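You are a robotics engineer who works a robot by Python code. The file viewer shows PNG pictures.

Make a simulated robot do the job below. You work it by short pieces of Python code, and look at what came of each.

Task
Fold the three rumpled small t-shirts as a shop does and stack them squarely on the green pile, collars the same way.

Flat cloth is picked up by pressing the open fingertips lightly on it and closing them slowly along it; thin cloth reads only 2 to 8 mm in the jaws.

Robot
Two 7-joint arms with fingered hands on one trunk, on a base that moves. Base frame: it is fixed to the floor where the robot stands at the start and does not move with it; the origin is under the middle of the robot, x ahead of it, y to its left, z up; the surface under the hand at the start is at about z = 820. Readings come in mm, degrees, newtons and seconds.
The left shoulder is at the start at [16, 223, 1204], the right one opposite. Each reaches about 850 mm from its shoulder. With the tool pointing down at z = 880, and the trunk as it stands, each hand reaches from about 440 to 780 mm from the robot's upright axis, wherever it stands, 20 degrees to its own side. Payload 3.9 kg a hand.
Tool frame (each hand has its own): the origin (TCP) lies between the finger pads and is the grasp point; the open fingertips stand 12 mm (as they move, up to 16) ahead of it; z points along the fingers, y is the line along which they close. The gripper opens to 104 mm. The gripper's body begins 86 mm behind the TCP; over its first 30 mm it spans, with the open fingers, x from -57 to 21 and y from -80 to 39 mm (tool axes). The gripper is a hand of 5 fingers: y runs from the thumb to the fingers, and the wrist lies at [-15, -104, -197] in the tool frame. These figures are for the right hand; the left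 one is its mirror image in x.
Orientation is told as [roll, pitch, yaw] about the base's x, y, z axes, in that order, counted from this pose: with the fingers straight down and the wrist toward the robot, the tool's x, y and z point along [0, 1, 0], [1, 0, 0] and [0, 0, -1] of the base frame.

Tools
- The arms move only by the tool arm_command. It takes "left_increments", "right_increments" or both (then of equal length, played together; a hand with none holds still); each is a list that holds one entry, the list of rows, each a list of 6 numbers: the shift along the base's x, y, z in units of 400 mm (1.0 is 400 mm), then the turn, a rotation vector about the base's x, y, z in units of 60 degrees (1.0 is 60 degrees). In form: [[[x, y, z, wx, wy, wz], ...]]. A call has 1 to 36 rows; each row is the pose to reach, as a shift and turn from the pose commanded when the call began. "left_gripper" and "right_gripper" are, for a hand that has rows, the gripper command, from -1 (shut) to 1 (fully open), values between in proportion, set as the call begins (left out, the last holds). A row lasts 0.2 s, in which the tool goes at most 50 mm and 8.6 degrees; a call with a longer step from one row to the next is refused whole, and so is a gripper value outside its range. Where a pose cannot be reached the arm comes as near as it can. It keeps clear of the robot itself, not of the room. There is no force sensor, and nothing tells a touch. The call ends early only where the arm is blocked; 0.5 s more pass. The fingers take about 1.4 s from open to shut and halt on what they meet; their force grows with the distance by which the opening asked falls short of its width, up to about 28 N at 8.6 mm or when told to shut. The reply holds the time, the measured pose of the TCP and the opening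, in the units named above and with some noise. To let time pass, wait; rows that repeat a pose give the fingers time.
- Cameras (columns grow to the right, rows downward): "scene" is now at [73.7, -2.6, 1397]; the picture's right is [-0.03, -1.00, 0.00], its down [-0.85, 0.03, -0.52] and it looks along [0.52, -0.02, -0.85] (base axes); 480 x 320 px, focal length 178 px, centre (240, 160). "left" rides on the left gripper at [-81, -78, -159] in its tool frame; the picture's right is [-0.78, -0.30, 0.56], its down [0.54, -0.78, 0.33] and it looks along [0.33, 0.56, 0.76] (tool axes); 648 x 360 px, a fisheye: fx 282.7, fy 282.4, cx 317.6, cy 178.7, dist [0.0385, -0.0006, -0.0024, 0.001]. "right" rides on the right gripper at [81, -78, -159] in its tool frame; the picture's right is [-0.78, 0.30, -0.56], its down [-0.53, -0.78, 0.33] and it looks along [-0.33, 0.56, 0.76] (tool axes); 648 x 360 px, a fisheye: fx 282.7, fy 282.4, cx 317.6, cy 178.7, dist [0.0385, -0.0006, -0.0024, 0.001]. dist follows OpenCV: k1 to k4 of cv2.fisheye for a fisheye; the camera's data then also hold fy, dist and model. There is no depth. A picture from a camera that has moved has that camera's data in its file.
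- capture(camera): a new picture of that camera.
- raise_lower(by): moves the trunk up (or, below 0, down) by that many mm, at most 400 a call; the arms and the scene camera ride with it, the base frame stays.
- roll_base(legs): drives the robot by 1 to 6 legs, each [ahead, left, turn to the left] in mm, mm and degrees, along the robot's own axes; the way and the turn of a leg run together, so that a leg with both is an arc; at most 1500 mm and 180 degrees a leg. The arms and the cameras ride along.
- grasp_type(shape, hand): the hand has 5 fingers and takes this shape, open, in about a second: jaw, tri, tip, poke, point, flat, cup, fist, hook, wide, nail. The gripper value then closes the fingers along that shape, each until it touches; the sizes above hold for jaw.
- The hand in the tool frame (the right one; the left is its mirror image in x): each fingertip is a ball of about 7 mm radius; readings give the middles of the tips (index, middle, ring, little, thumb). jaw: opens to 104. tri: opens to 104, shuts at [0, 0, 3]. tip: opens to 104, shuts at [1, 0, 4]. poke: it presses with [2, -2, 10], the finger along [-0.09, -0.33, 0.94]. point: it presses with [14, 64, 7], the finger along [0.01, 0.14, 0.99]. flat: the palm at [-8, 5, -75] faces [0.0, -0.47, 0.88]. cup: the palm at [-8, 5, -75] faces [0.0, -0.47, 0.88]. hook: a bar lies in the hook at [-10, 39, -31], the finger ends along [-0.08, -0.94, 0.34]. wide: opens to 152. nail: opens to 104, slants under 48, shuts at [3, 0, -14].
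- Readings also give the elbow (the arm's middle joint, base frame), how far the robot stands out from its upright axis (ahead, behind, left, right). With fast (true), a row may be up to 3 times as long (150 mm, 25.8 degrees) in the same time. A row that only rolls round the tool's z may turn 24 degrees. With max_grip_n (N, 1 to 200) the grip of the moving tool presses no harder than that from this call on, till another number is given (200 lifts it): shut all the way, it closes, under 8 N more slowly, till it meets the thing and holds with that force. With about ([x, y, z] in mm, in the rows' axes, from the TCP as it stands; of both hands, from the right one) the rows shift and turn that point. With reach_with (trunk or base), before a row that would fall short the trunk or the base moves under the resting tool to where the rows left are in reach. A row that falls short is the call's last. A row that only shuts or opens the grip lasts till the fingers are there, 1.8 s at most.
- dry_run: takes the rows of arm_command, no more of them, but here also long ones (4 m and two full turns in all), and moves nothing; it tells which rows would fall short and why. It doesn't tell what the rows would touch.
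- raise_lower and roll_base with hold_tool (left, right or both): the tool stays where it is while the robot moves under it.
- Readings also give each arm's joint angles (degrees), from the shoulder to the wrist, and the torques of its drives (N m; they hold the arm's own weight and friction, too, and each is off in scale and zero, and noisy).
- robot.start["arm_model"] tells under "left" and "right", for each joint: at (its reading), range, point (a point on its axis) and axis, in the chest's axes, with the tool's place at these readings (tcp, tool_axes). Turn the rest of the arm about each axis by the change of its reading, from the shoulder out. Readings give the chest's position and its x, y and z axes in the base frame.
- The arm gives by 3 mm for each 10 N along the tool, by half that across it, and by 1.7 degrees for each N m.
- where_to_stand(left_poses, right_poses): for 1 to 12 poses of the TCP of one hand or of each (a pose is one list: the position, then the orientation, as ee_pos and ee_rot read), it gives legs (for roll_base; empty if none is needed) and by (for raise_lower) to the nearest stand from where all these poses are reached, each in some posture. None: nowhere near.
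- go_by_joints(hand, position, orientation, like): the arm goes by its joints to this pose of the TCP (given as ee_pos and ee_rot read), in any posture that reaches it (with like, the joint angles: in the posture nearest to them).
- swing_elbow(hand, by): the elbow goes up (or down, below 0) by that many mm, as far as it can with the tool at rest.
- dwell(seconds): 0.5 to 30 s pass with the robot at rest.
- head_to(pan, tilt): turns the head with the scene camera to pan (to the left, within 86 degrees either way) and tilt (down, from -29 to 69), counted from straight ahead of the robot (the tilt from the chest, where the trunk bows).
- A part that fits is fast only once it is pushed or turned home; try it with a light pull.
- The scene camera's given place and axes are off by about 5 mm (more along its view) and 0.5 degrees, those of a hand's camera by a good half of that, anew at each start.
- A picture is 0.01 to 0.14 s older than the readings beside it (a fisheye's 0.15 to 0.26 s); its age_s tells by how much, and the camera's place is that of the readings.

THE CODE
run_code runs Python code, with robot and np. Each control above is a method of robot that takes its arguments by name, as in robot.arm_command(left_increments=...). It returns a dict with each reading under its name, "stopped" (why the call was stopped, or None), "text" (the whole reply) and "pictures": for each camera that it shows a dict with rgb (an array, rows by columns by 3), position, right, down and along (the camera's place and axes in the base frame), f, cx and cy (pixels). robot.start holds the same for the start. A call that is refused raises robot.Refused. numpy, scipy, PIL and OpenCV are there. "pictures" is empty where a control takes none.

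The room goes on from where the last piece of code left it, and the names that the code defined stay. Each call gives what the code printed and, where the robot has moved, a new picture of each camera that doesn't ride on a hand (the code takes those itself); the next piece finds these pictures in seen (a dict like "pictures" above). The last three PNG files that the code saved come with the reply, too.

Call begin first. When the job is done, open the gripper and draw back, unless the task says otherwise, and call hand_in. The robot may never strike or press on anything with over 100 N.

Request:
begin()

```text
The code runs in /workdir/runs/start0.
time: 0.0
left_ee_pos: [538.0, 214.8, 1136.4]
left_ee_rot: [0.0, 0.1, 0.2]
left_finger_gap: 103.8
left_shape: jaw
left_fingertips: [[-5.5, 57.5, 2.3], [10.8, 59.5, 3.5], [28.3, 59.3, 0.2], [43.4, 56.9, -19.2], [0.5, -59.0, 1.8]]
left_joint angles: [80.7, 41.0, -50.5, 100.1, 57.1, -98.8, 44.2]
left_joint torques: [15.6, 2.22, 5.75, 0.58, -0.37, 0.48, -0.06]
left_elbow: [270.7, 427.8, 1168.3]
right_ee_pos: [441.6, -241.6, 1147.0]
right_ee_rot: [0.0, 0.1, 0.1]
right_finger_gap: 104.0
right_shape: jaw
right_fingertips: [[5.7, 58.4, 2.9], [-11.0, 59.3, 4.2], [-27.2, 59.1, -0.3], [-43.1, 57.1, -19.5], [0.2, -59.0, 2.6]]
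right_joint angles: [75.8, 51.4, -40.8, 119.7, -114.8, 107.1, -129.1]
right_joint torques: [12.39, 1.41, 5.39, -0.32, -0.62, -0.6, 0.0]
right_elbow: [227.2, -469.4, 1158.1]
trunk travel left (down, up): [-318.0, 73.0]
robot x, y, heading: [-0.5, 3.3, 0.0]
stands out: [614.0, 356.0, 506.0, 550.0]
chest position: [-22.0, -1.0, 1204.2]
chest axes: [[0.9998, 0.0, -0.0221], [0.0, 1.0, 0.0002], [0.0221, -0.0002, 0.9998]]
head pan, tilt: [-1.9, 57.2]
at 0 s; pictures: scene
```

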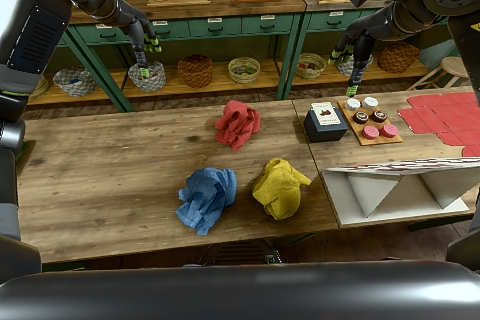

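```python
from PIL import Image
import cv2, json
print(robot.start.keys())
print(robot.start['text'])
print(json.dumps(robot.start['arm_model'],default=str))
def save(p,name,s=2):
    im=Image.fromarray(p['rgb']); im=im.resize((im.width*s,im.height*s),Image.LANCZOS); im.save(name)
for c in ['scene','left','right']:
    r=robot.capture(camera=c); p=r['pictures'][c]
    print({k:v for k,v in p.items() if k!='rgb'})
    save(p,c+'.png',3 if c=='scene' else 2)
```

```text
dict_keys(['stopped', 'text', 'time', 'left_ee_pos', 'left_ee_rot', 'left_finger_gap', 'left_shape', 'left_fingertips', 'left_joint angles', 'left_joint torques', 'left_elbow', 'right_ee_pos', 'right_ee_rot', 'right_finger_gap', 'right_shape', 'right_fingertips', 'right_joint angles', 'right_joint torques', 'right_elbow', 'trunk travel left (down, up)', 'robot x, y, heading', 'stands out', 'chest position', 'chest axes', 'head pan, tilt', 'pictures', 'arm_model'])
time: 0.0
left_ee_pos: [538.0, 214.8, 1136.4]
left_ee_rot: [0.0, 0.1, 0.2]
left_finger_gap: 103.8
left_shape: jaw
left_fingertips: [[-5.5, 57.5, 2.3], [10.8, 59.5, 3.5], [28.3, 59.3, 0.2], [43.4, 56.9, -19.2], [0.5, -59.0, 1.8]]
left_joint angles: [80.7, 41.0, -50.5, 100.1, 57.1, -98.8, 44.2]
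left_joint torques: [15.6, 2.22, 5.75, 0.58, -0.37, 0.48, -0.06]
left_elbow: [270.7, 427.8, 1168.3]
right_ee_pos: [441.6, -241.6, 1147.0]
right_ee_rot: [0.0, 0.1, 0.1]
right_finger_gap: 104.0
right_shape: jaw
right_fingertips: [[5.7, 58.4, 2.9], [-11.0, 59.3, 4.2], [-27.2, 59.1, -0.3], [-43.1, 57.1, -19.5], [0.2, -59.0, 2.6]]
right_joint angles: [75.8, 51.4, -40.8, 119.7, -114.8, 107.1, -129.1]
right_joint torques: [12.39, 1.41, 5.39, -0.32, -0.62, -0.6, 0.0]
right_elbow: [227.2, -469.4, 1158.1]
trunk travel left (down, up): [-318.0, 73.0]
robot x, y, heading: [-0.5, 3.3, 0.0]
stands out: [614.0, 356.0, 506.0, 550.0]
chest position: [-22.0, -1.0, 1204.2]
chest axes: [[0.9998, 0.0, -0.0221], [0.0, 1.0, 0.0002], [0.0221, -0.0002, 0.9998]]
head pan, tilt: [-1.9, 57.2]
{"left": {"at": [80.7, 41.04, -50.55, 100.06, 57.07, -98.75, 44.21], "range": [[-66.0, 170.0], [-23.0, 147.0], [-147.0, 147.0], [2.0, 144.0], [-164.0, 164.0], [-115.0, 115.0], [-172.0, 172.0]], "point": [[38.3, 153.8, 0.6], [38.3, 223.3, 0.6], [111.5, 287.8, -11.3], [294.3, 426.7, -28.2], [355.8, 371.1, 25.5], [451.0, 229.6, 140.4], [485.1, 229.6, 97.2]], "axis": [[0.0, -1.0, 0.0002], [0.1602, 0.0002, 0.9871], [-0.7445, -0.6566, 0.121], [0.2881, -0.4795, -0.8289], [-0.463, 0.688, -0.5589], [-0.5469, -0.7179, -0.4307], [-0.619, 0.0003, 0.7854]], "slides": [false, false, false, false, false, false, false], "tcp": [559.7, 214.5, -54.5], "tool_axes": [[-0.001, 1.0, -0.0012], [0.9998, 0.001, 0.0217], [0.0217, -0.0012, -0.9998]]}, "right": {"at": [75.78, 51.44, -40.78, 119.75, -114.79, 107.14, -129.12], "range": [[-66.0, 170.0], [-23.0, 147.0], [-147.0, 147.0], [2.0, 144.0], [-164.0, 164.0], [-115.0, 115.0], [-172.0, 172.0]], "point": [[38.3, -153.3, 0.6], [38.3, -222.8, 0.6], [97.7, -299.6, -14.3], [249.9, -470.8,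 -37.0], [295.3, -408.6, 24.9], [355.1, -256.1, 149.2], [389.2, -256.1, 106.1]], "axis": [[0.0, -1.0, 0.0002], [-0.2443, -0.0002, -0.9697], [0.6044, -0.782, -0.1521], [-0.4146, -0.4718, 0.7781], [0.2907, 0.7416, 0.6046], [-0.609, 0.6307, -0.4809], [0.6194, -0.0004, -0.785]], "slides": [false, false, false, false, false, false, false], "tcp": [463.9, -241.2, -45.6], "tool_axes": [[0.0, 1.0, -0.0005], [0.9998, 0.0, 0.0223], [0.0223, -0.0005, -0.9998]]}}
{'position': array([  73.7,   -2.6, 1397. ]), 'right': array([-3.290e-02, -9.995e-01,  5.000e-04]), 'down': array([-0.8518,  0.0277, -0.5231]), 'along': array([ 0.5228, -0.0176, -0.8523]), 'f': 177.9, 'cx': 240.0, 'cy': 160.0, 'age_s': 0.056}
{'position': array([ 460.1,  134.6, 1295.1]), 'right': array([-0.297, -0.777, -0.555]), 'down': array([-0.7784,  0.5337, -0.3306]), 'along': array([ 0.553 ,  0.3338, -0.7633]), 'f': 282.7, 'cx': 317.6, 'cy': 178.7, 'fy': 282.4, 'dist': array([ 0.0385, -0.0006, -0.0024,  0.001 ]), 'model': 'fisheye', 'age_s': 0.201}
{'position': array([ 363.7, -160.2, 1304.6]), 'right': array([ 0.297 , -0.7761,  0.5563]), 'down': array([-0.7769, -0.5351, -0.3317]), 'along': array([ 0.5551, -0.3337, -0.7618]), 'f': 282.7, 'cx': 317.6, 'cy': 178.7, 'fy': 282.4, 'dist': array([ 0.0385, -0.0006, -0.0024,  0.001 ]), 'model': 'fisheye', 'age_s': 0.239}
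at 0 s; pictures: scene.png, left.png, right.png
```

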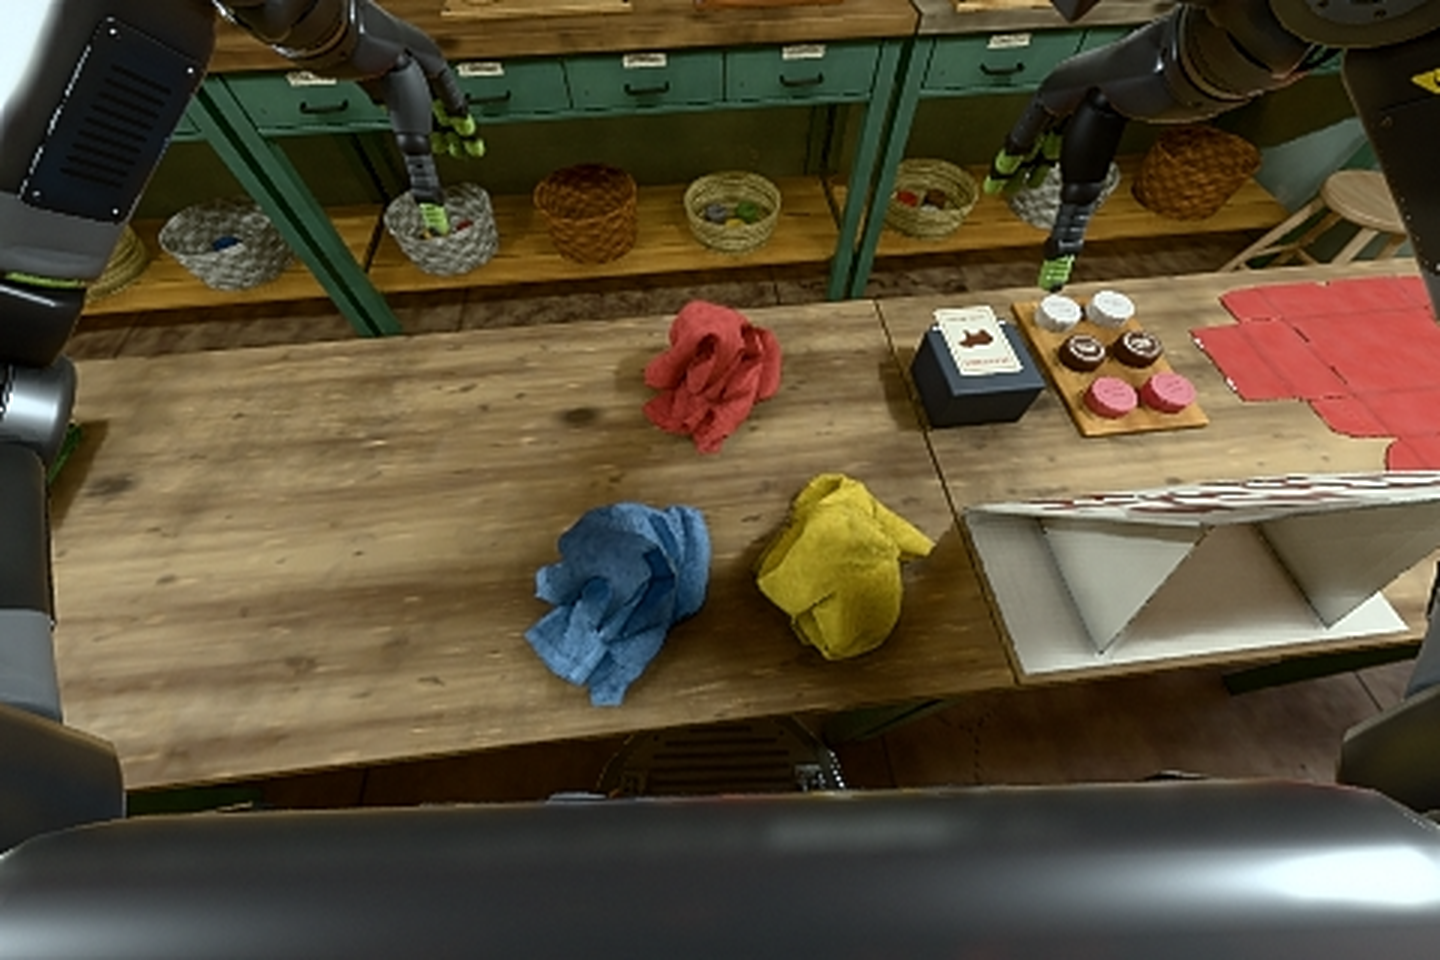

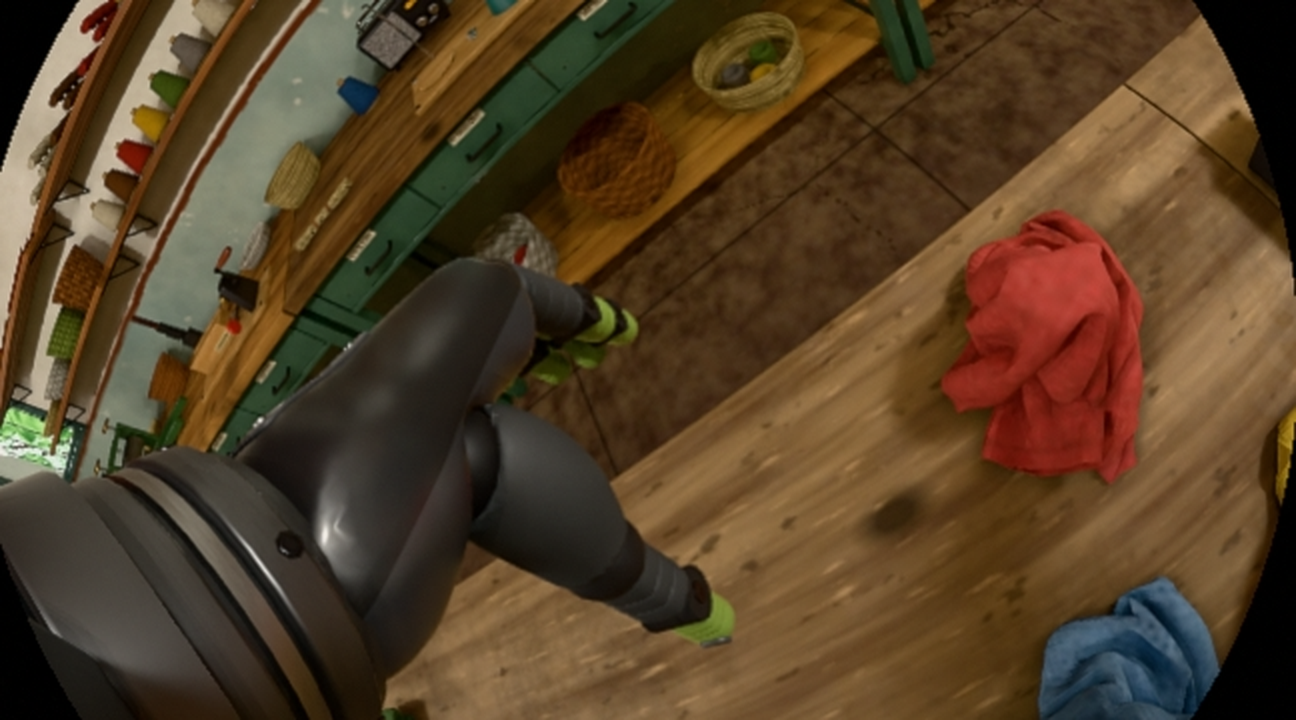

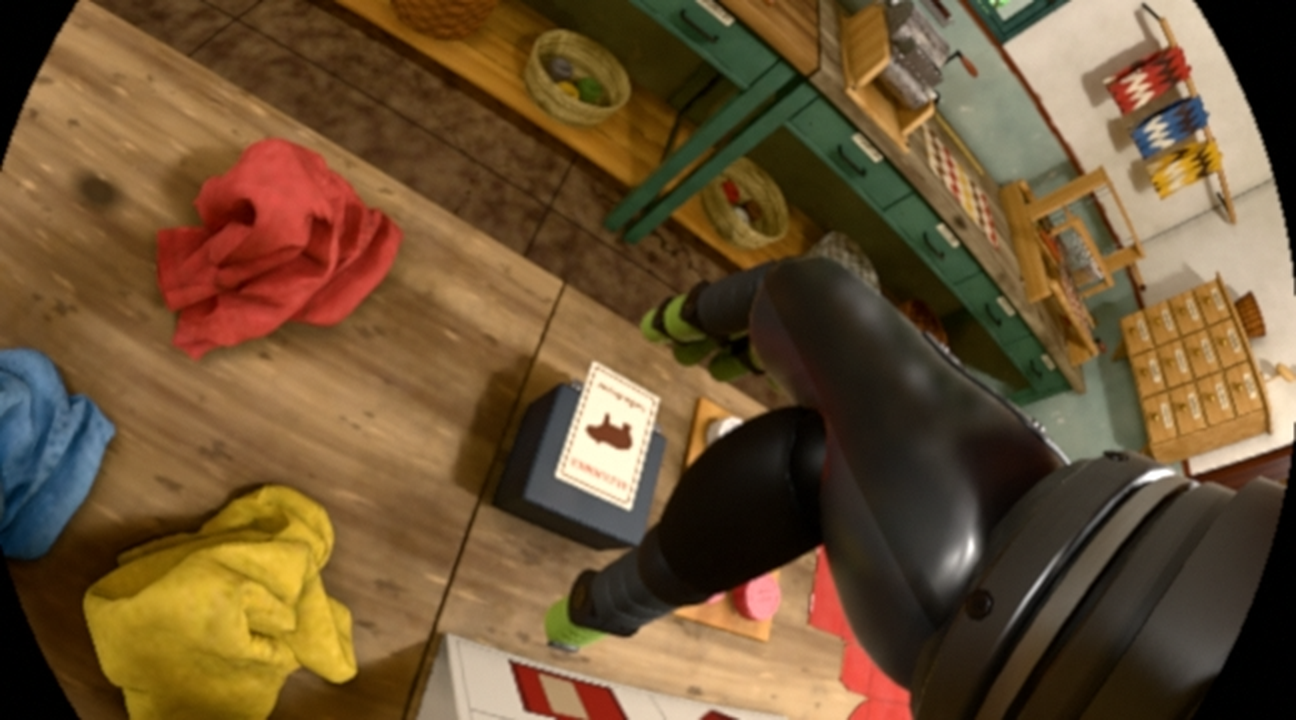

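```python
from scipy.spatial.transform import Rotation as Rot
from PIL import ImageDraw
TZ=820.
def proj(p,P):
    P=np.asarray(P,float); d=P-np.asarray(p['position'])
    x=d@np.asarray(p['right']); y=d@np.asarray(p['down']); z=d@np.asarray(p['along'])
    if p.get('model')=='fisheye':
        r=np.hypot(x,y); th=np.arctan2(r,z); k=p['dist']
        td=th*(1+k[0]*th**2+k[1]*th**4+k[2]*th**6+k[3]*th**8)
        s=td/np.maximum(r,1e-9)
        u=p['cx']+p['f']*x*s; v=p['cy']+p['fy']*y*s
        bad=th>1.45
    else:
        u=p['cx']+p['f']*x/np.maximum(z,1e-6); v=p['cy']+p['f']*y/np.maximum(z,1e-6); bad=z<=0
    u=np.where(bad,-1e4,u); v=np.where(bad,-1e4,v)
    return np.stack([u,v],-1)
def ray(p,u,v):
    if p.get('model')=='fisheye':
        x=(u-p['cx'])/p['f']; y=(v-p['cy'])/p['fy']; td=np.hypot(x,y); k=p['dist']; th=td
        for _ in range(20):
            th=td/(1+k[0]*th**2+k[1]*th**4+k[2]*th**6+k[3]*th**8)
        s=np.sin(th)/max(td,1e-9); d=np.array([x*s,y*s,np.cos(th)])
    else:
        d=np.array([(u-p['cx'])/p['f'],(v-p['cy'])/p['f'],1.]); d/=np.linalg.norm(d)
    return d[0]*np.asarray(p['right'])+d[1]*np.asarray(p['down'])+d[2]*np.asarray(p['along'])
def hit(p,u,v,z=None):
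    z=TZ if z is None else z
    d=ray(p,u,v); o=np.asarray(p['position']); return o+d*(z-o[2])/d[2]
def tri(obs):
    A=np.zeros((3,3)); b=np.zeros(3)
    for p,u,v in obs:
        d=ray(p,u,v); M=np.eye(3)-np.outer(d,d); A+=M; b+=M@np.asarray(p['position'])
    X=np.linalg.solve(A,b)
    return X,[np.linalg.norm(np.cross(X-np.asarray(p['position']),ray(p,u,v))) for p,u,v in obs]
def ortho_arr(p,xr=(100,800),yr=(-500,900),z=None,s=1.0):
    z=TZ if z is None else z
    xs=np.arange(xr[1],xr[0],-1/s); ys=np.arange(yr[1],yr[0],-1/s)
    X,Y=np.meshgrid(xs,ys,indexing='ij'); P=np.stack([X,Y,np.full_like(X,z)],-1)
    uv=proj(p,P).astype(np.float32)
    return cv2.remap(p['rgb'],uv[...,0],uv[...,1],cv2.INTER_CUBIC,borderMode=cv2.BORDER_CONSTANT)
def ortho(p,name=None,xr=(100,800),yr=(-500,900),z=None,s=1.0,grid=50,marks=(),gam=1.0):
    a=ortho_arr(p,xr,yr,z,s)
    if gam!=1.0: a=(255*(a/255.)**gam).astype(np.uint8)
    im=Image.fromarray(a); d=ImageDraw.Draw(im,'RGBA')
    if grid:
        for x in range(int(np.ceil(xr[0]/grid))*grid,int(xr[1])+1,grid):
            v=(xr[1]-x)*s; d.line([(0,v),(im.width,v)],fill=(255,255,255,70 if x%(2*grid)==0 else 30)); d.text((2,v-11),str(x),fill=(0,255,255,255))
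        for y in range(int(np.ceil(yr[0]/grid))*grid,int(yr[1])+1,grid):
            u=(yr[1]-y)*s; d.line([(u,0),(u,im.height)],fill=(255,255,255,70 if y%(2*grid)==0 else 30)); d.text((u+2,2),str(y),fill=(0,255,255,255))
    for m in marks:
        u=(yr[1]-m[1])*s; v=(xr[1]-m[0])*s; d.ellipse([u-4,v-4,u+4,v+4],outline=(255,0,255,255),width=2)
    if name: im.save(name)
    return im
def cap(c): return robot.capture(camera=c)['pictures'][c]
p0=cap('scene')
r=robot.head_to(pan=35,tilt=50)
p1=cap('scene'); save(p1,'a.png',3)
ortho(p0,'b.png',xr=(0,800),yr=(-700,900)); ortho(p1,'c.png',xr=(0,800),yr=(-300,1300))
```

```text
at 1 s; pictures: scene, a.png, b.png, c.png
```

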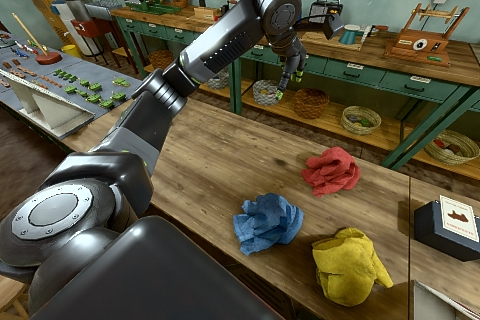

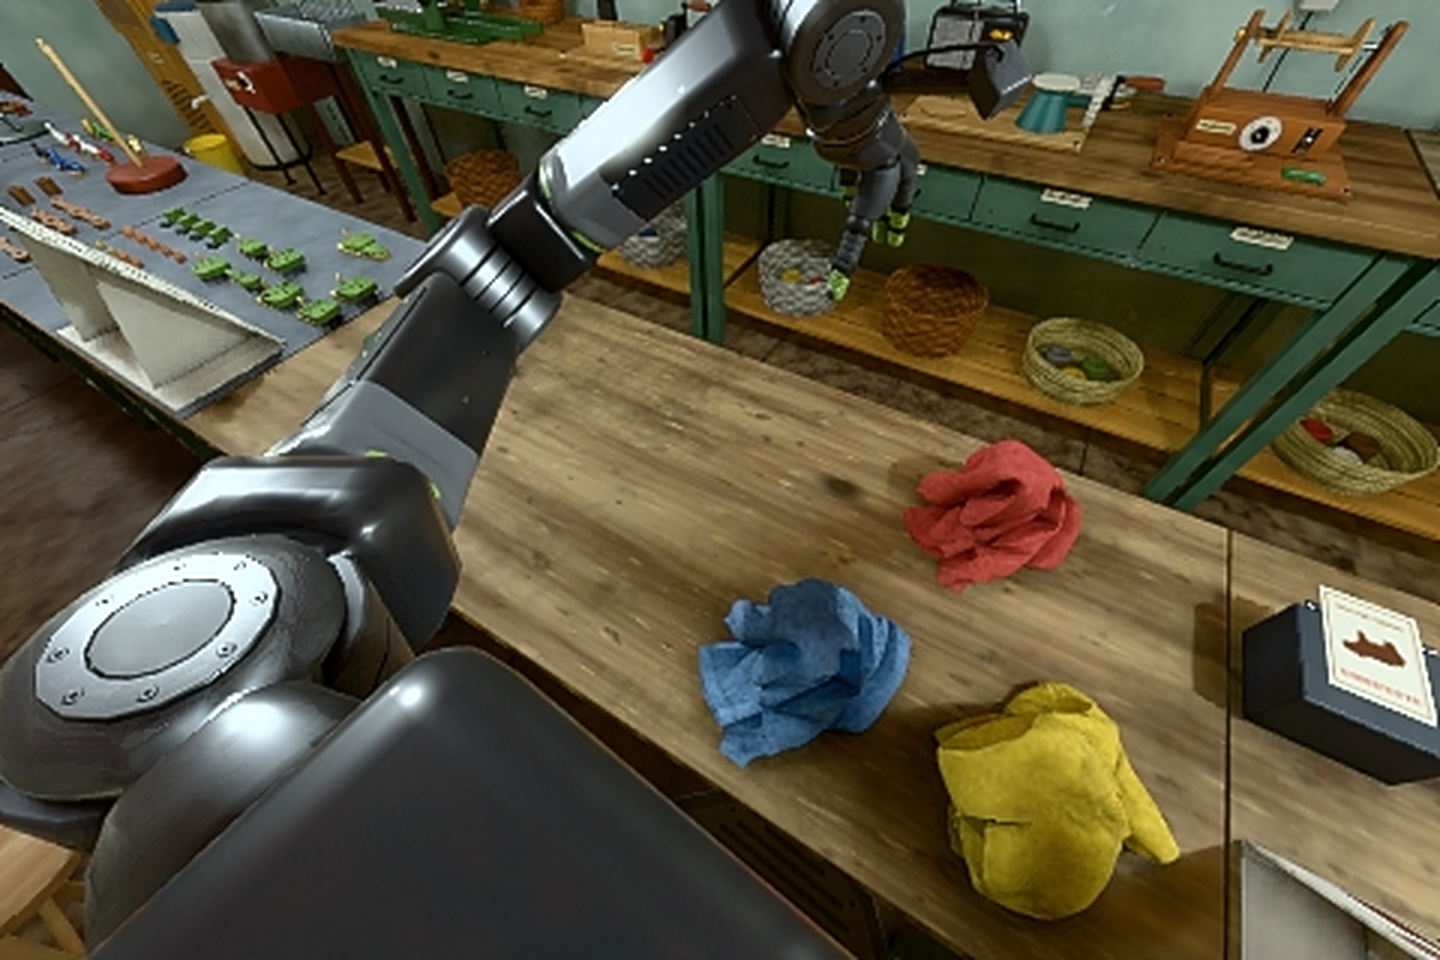

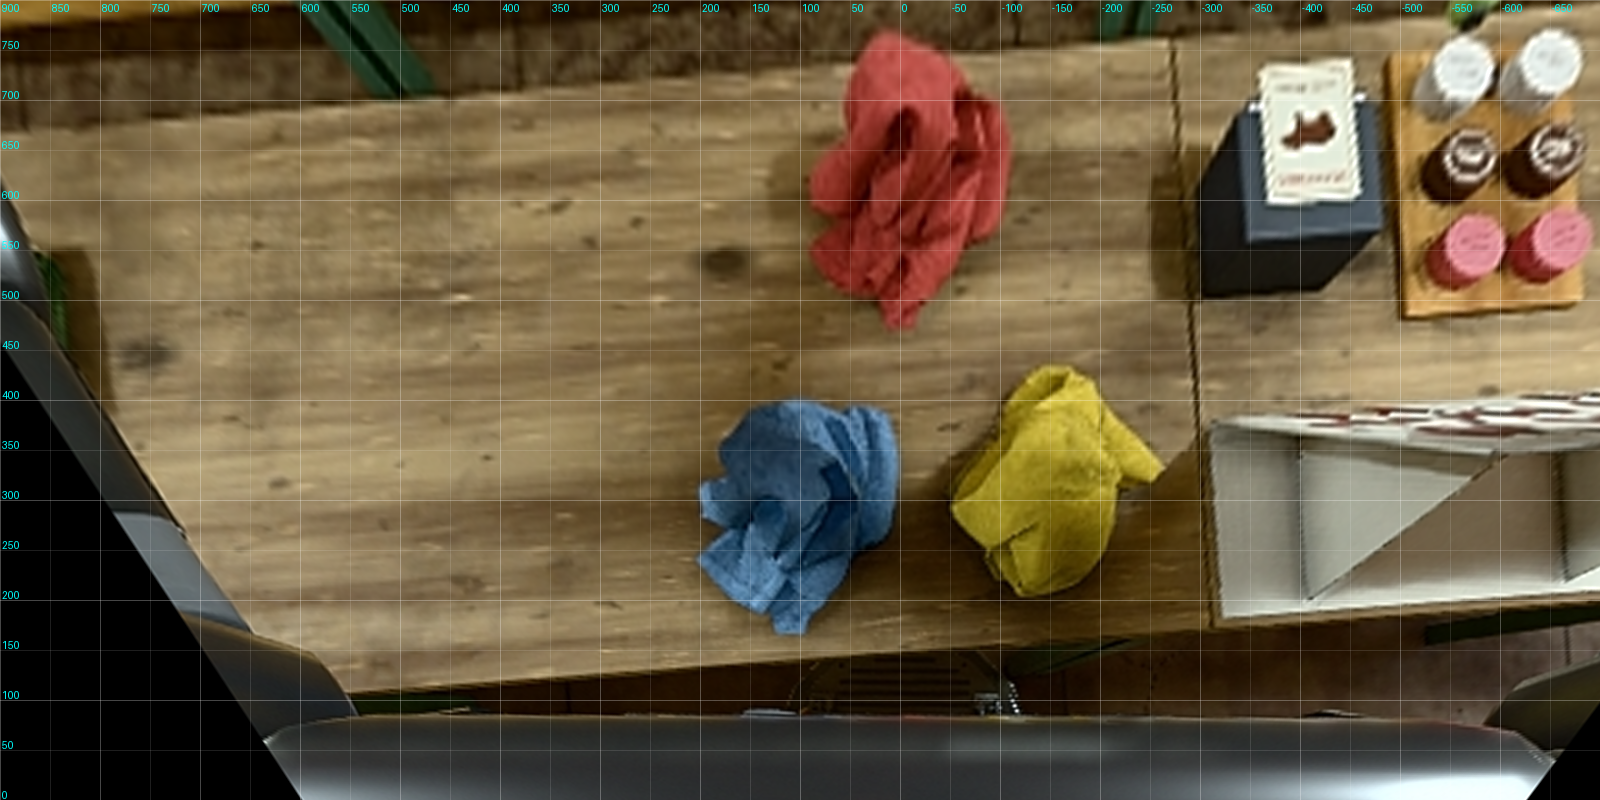

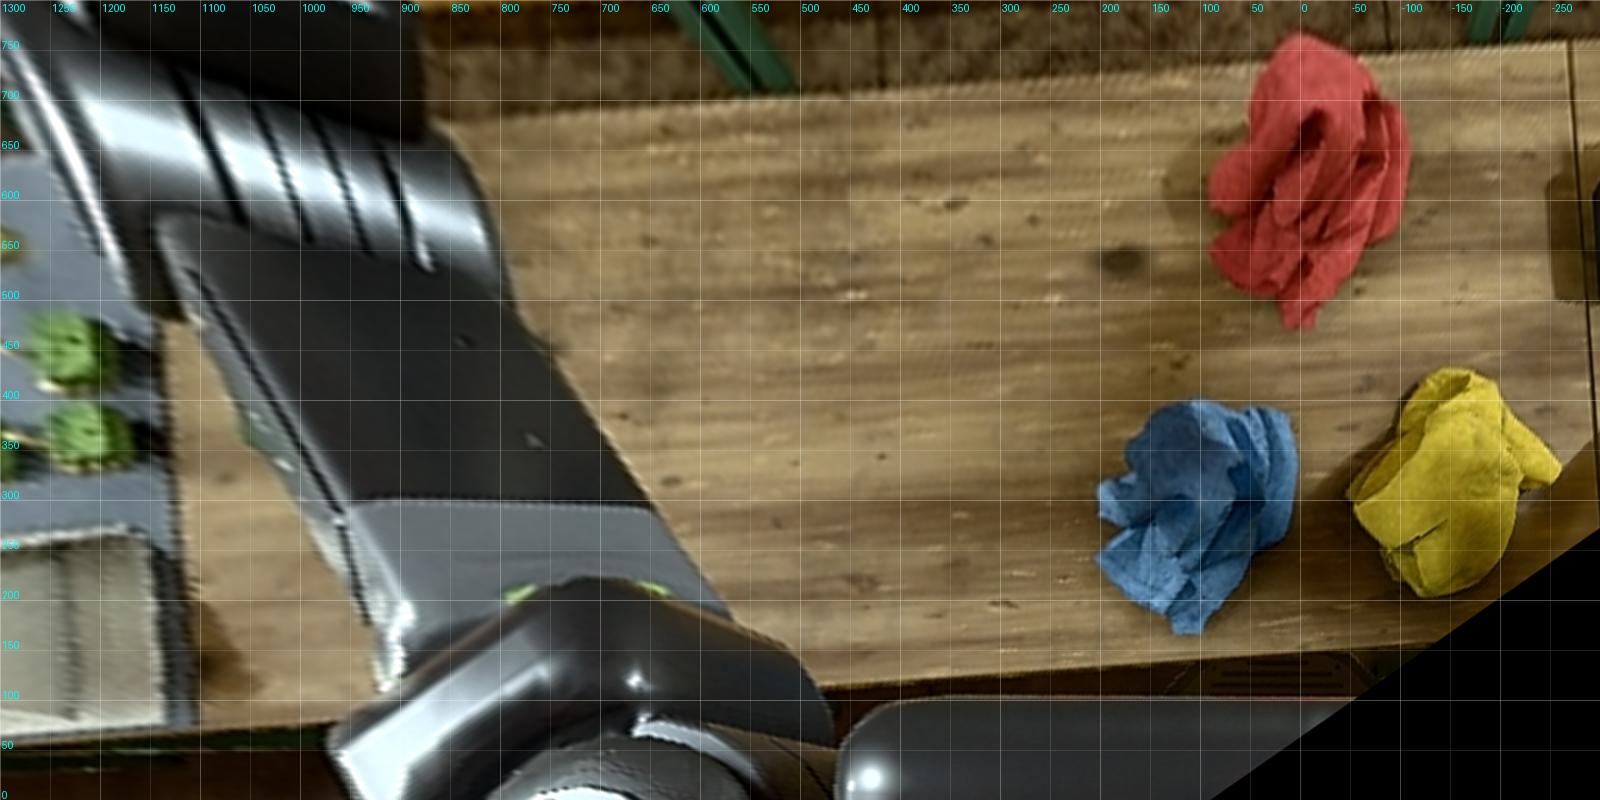

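```python
robot.head_to(pan=85,tilt=45); pa=cap('scene'); save(pa,'a.png',3)
robot.head_to(pan=-85,tilt=45); pb=cap('scene'); save(pb,'b.png',3)
r=robot.head_to(pan=0,tilt=57)
print(r['text'])
```

```text
time: 8.0
left_ee_pos: [538.1, 214.6, 1136.3]
left_ee_rot: [0.0, 0.2, 0.2]
left_finger_gap: 103.8
left_shape: jaw
left_fingertips: [[-5.5, 57.5, 2.3], [10.8, 59.5, 3.5], [28.3, 59.3, 0.2], [43.4, 56.9, -19.2], [0.5, -59.0, 1.8]]
left_joint angles: [80.7, 41.0, -50.6, 100.0, 57.1, -98.8, 44.2]
left_joint torques: [15.53, 2.44, 5.61, 0.43, -0.36, 0.48, -0.02]
left_elbow: [271.4, 427.5, 1173.1]
right_ee_pos: [441.7, -241.8, 1146.9]
right_ee_rot: [0.0, 0.1, 0.1]
right_finger_gap: 104.0
right_shape: jaw
right_fingertips: [[5.7, 58.4, 2.9], [-11.0, 59.3, 4.2], [-27.2, 59.1, -0.3], [-43.1, 57.1, -19.5], [0.2, -59.0, 2.6]]
right_joint angles: [75.8, 51.4, -40.8, 119.7, -114.8, 107.1, -129.2]
right_joint torques: [12.45, 1.46, 5.45, -0.41, -0.6, -0.59, 0.01]
right_elbow: [227.2, -469.4, 1158.1]
trunk travel left (down, up): [-318.0, 73.0]
robot x, y, heading: [-0.5, 3.3, 0.0]
stands out: [614.0, 356.0, 506.0, 551.0]
chest position: [-22.0, -1.0, 1204.2]
chest axes: [[0.9998, 0.0, -0.0221], [0.0, 1.0, 0.0002], [0.0221, -0.0002, 0.9998]]
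head pan, tilt: [0.1, 57.0]
at 8 s; pictures: scene, a.png, b.png
```

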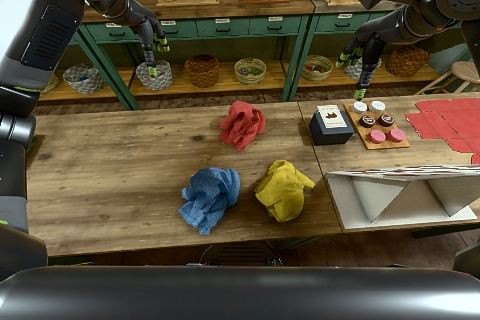

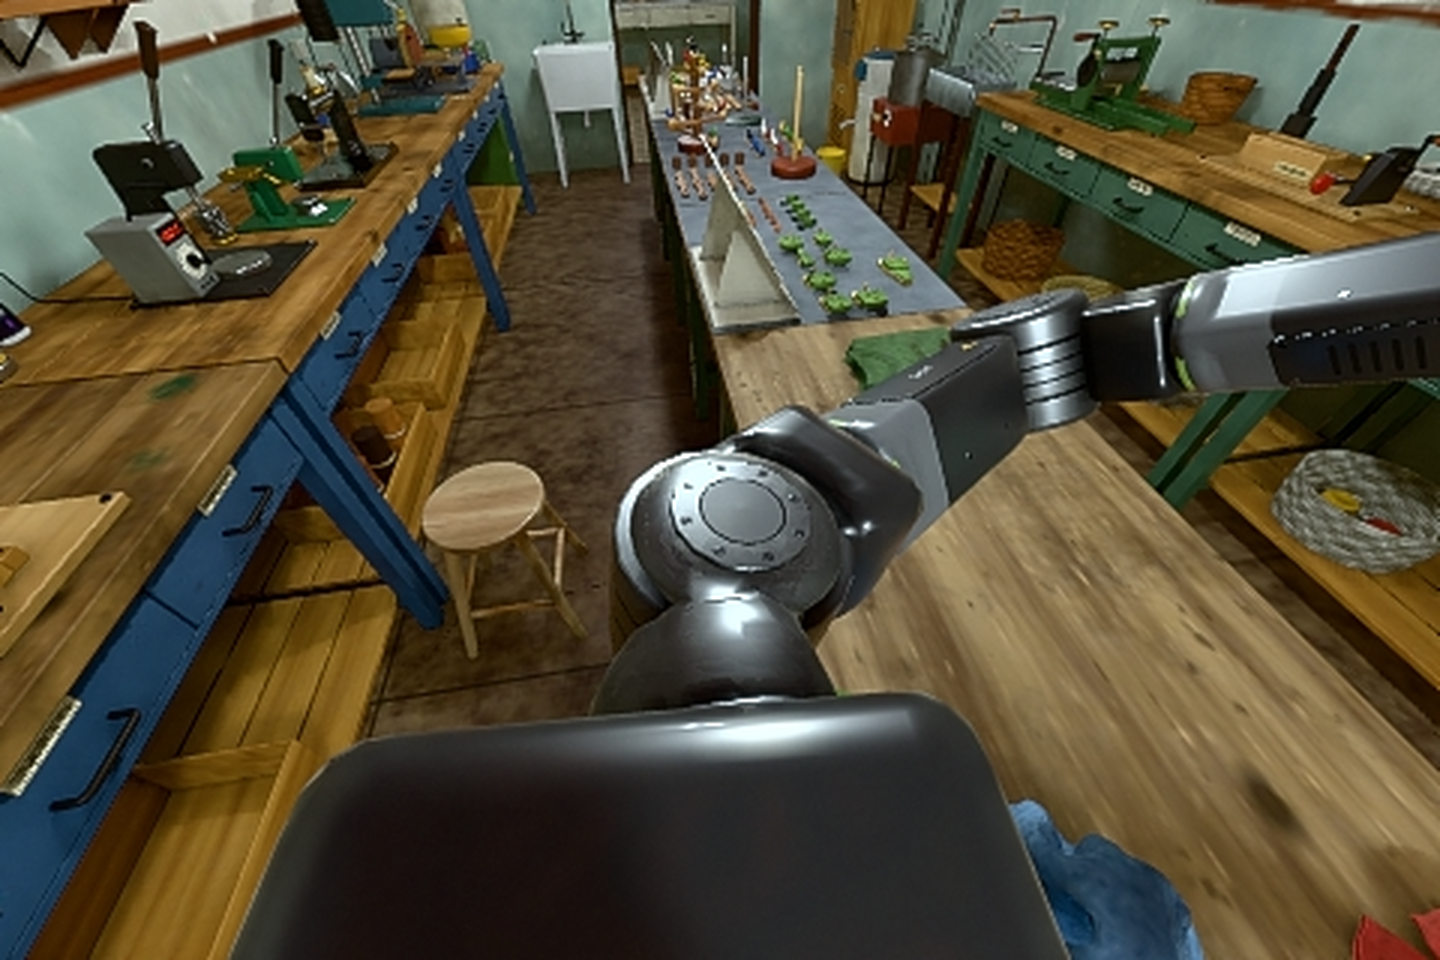

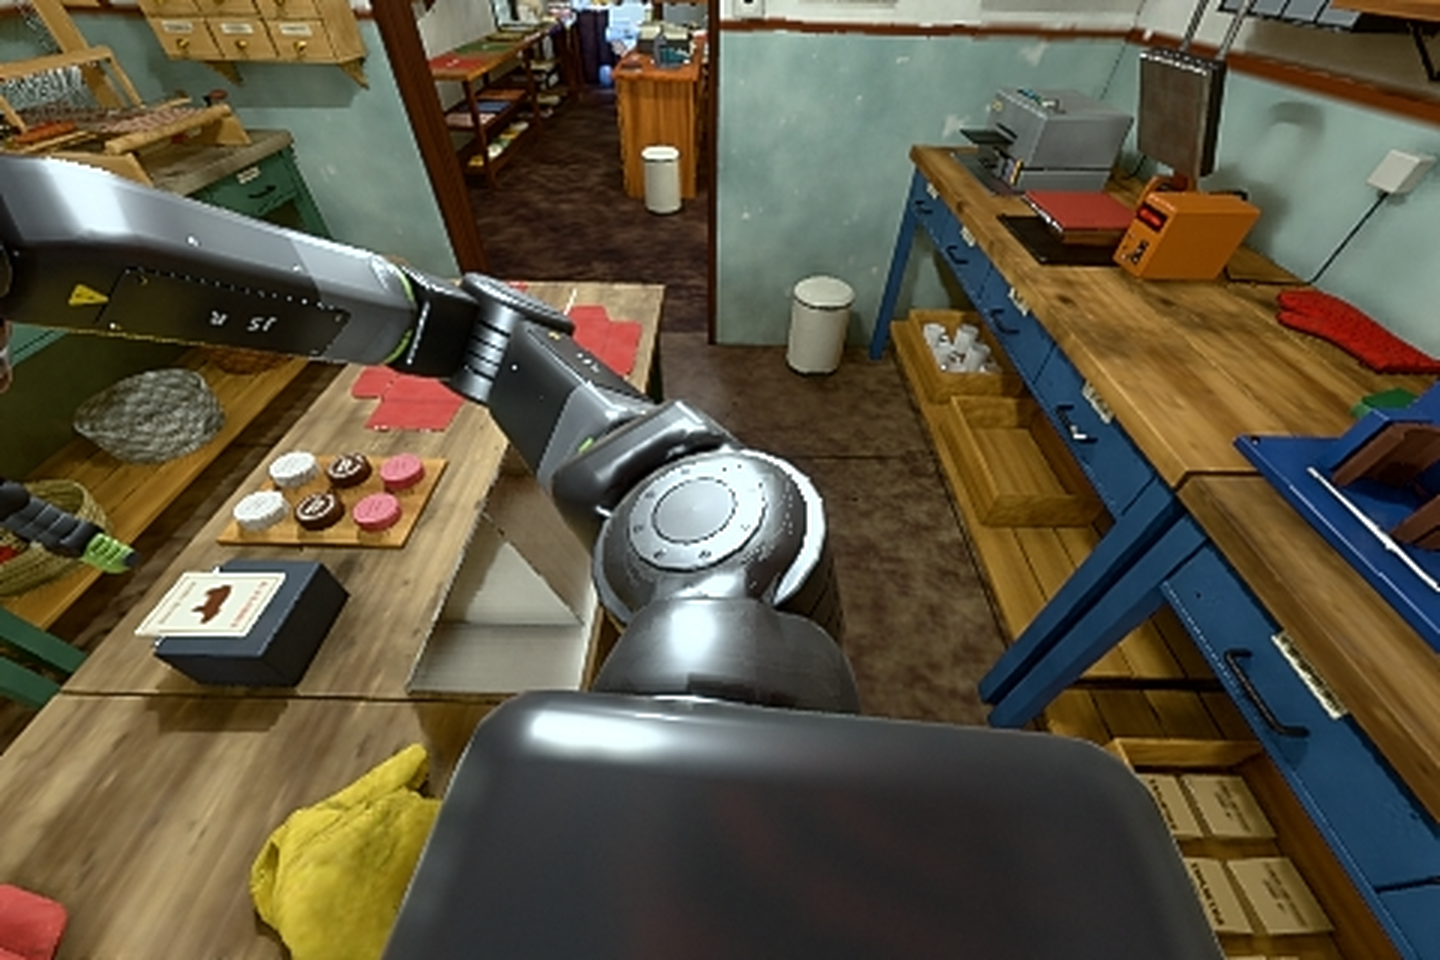

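```python
for nm,(u,v) in dict(stoolleg1=(472,655),stoolleg2=(583,634),stoolleg3=(585,550),bleg=(432,626),bleg2=(503,328),tleg=(700,418)).items():
    print(nm,hit(pa,u/3,v/3,0).round())
for z in (450,480,520): print('seat',hit(pa,484/3,503/3,z).round())
for nm,(u,v) in dict(bleg=(985,700),bleg2=(997,725),bleg3=(876,358)).items():
    print(nm,hit(pb,u/3,v/3,0).round())
for z in (820,860,900):
    print(z,hit(pa,284/3,370/3,z).round(),hit(pb,1180/3,480/3,z).round())
ortho(pa,'a.png',xr=(-1000,800),yr=(-300,2000),z=0,s=0.6,grid=100)
ortho(pa,'b.png',xr=(-1000,800),yr=(-300,2000),z=860,s=0.6,grid=100)
```

```text
stoolleg1 [-663.  864.    0.]
stoolleg2 [-352.  899.    0.]
stoolleg3 [-374. 1209.    0.]
bleg [-805.  970.    0.]
bleg2 [-944. 2747.    0.]
tleg [  50. 1865.    0.]
seat [-516. 1025.  450.]
seat [-500.  996.  480.]
seat [-478.  957.  520.]
bleg [-679. -736.    0.]
bleg2 [-693. -672.    0.]
bleg3 [ -588. -2409.     0.]
820 [-809. 1087.  820.] [-692. -754.  820.]
860 [-754. 1019.  860.] [-645. -709.  860.]
900 [-699.  952.  900.] [-597. -664.  900.]
at 8 s; pictures: a.png, b.png
```

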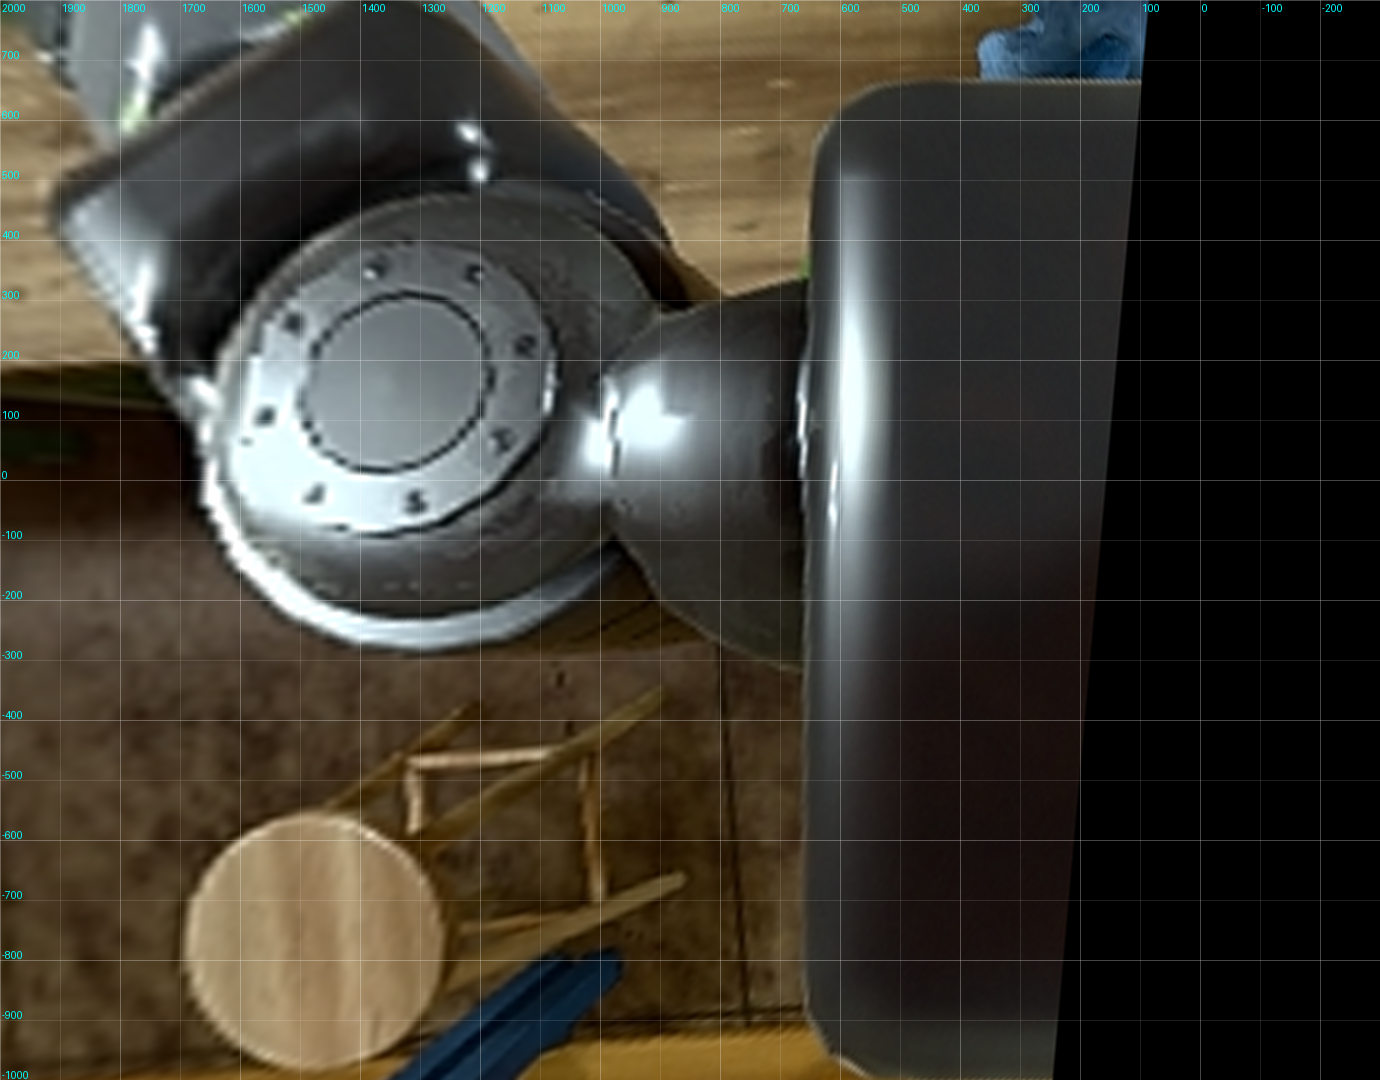

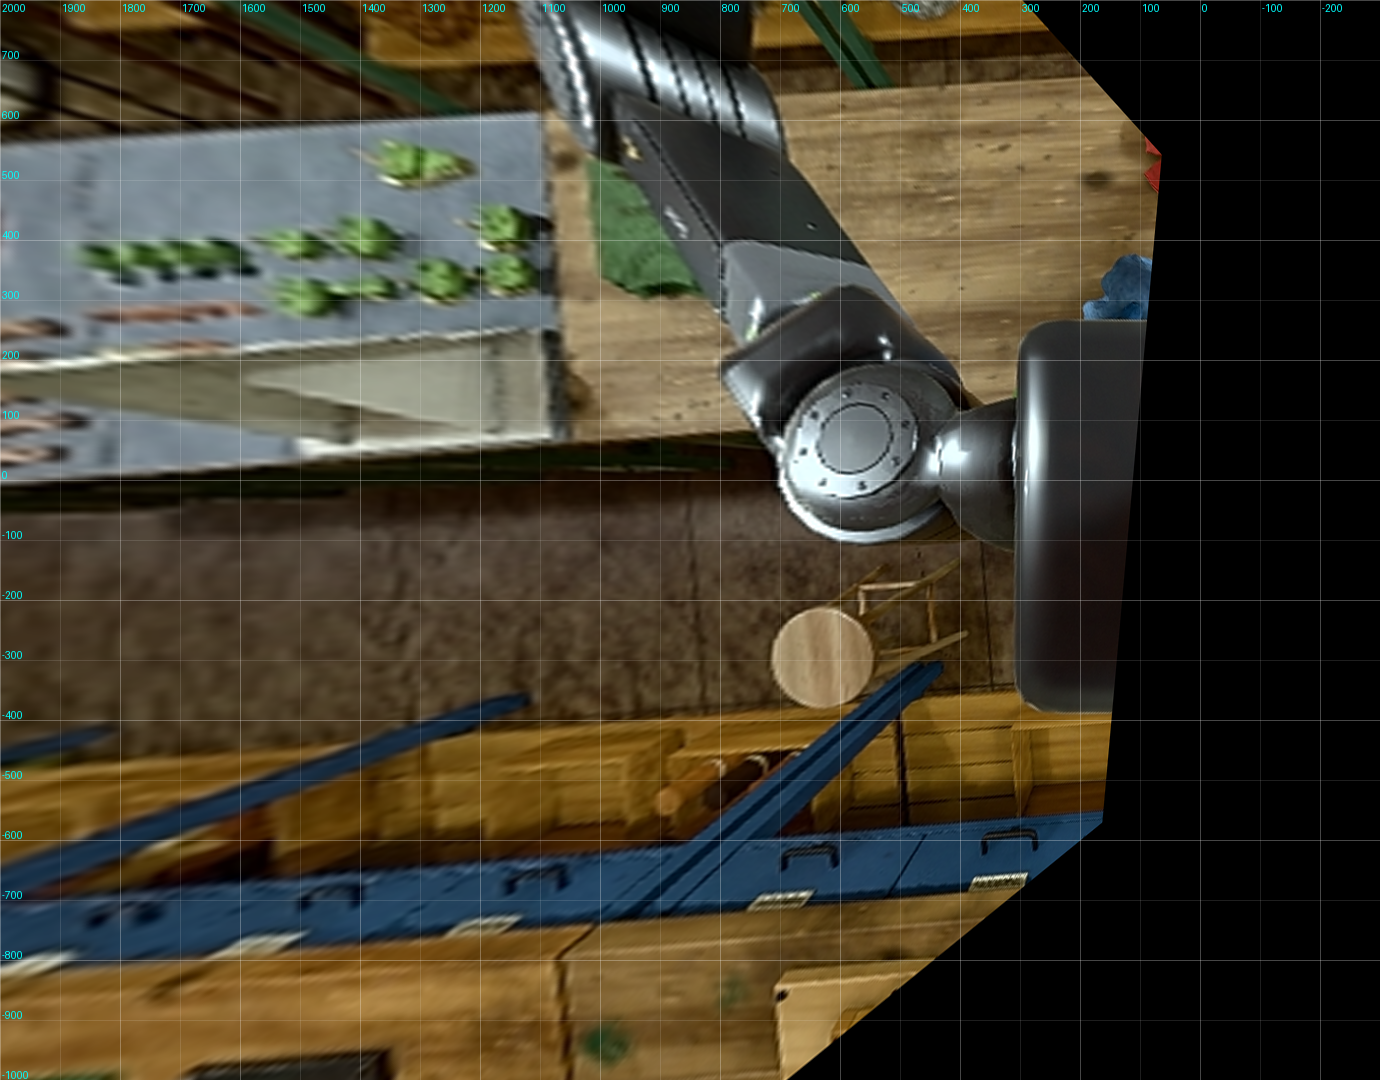

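```python
r=robot.roll_base(legs=[[-140,0,0],[0,380,0],[0,0,4.4]])
print(r['text'])
p0=cap('scene'); save(p0,'a.png',3); ortho(p0,'b.png',xr=(0,800),yr=(-400,1200))
```

```text
time: 12.2
left_ee_pos: [384.8, 637.0, 1136.2]
left_ee_rot: [0.0, 0.1, 4.0]
left_finger_gap: 104.0
left_shape: jaw
left_fingertips: [[-5.5, 57.5, 2.3], [10.8, 59.5, 3.5], [28.3, 59.3, 0.2], [43.4, 56.9, -19.2], [0.5, -59.0, 1.8]]
left_joint angles: [80.7, 41.0, -50.6, 100.0, 57.1, -98.8, 44.2]
left_joint torques: [15.84, 2.12, 5.18, 0.13, -0.44, 0.4, -0.03]
left_elbow: [103.5, 833.3, 1170.8]
right_ee_pos: [320.5, 176.6, 1147.1]
right_ee_rot: [0.1, 0.1, 4.0]
right_finger_gap: 103.7
right_shape: jaw
right_fingertips: [[5.7, 58.4, 2.9], [-11.0, 59.3, 4.2], [-27.2, 59.1, -0.3], [-43.1, 57.1, -19.5], [0.2, -59.0, 2.6]]
right_joint angles: [75.8, 51.4, -40.8, 119.7, -114.8, 107.1, -129.2]
right_joint torques: [11.9, 1.78, 5.5, -0.41, -0.6, -0.69, -0.03]
right_elbow: [120.0, -67.2, 1163.0]
trunk travel left (down, up): [-318.0, 73.0]
robot x, y, heading: [-138.2, 384.2, 4.2]
stands out: [614.0, 356.0, 506.0, 551.0]
chest position: [-159.9, 384.6, 1203.9]
chest axes: [[0.9973, 0.0694, -0.0221], [-0.0694, 0.9976, 0.0007], [0.0221, 0.0008, 0.9998]]
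head pan, tilt: [0.1, 57.0]
at 12 s; pictures: scene, a.png, b.png
```

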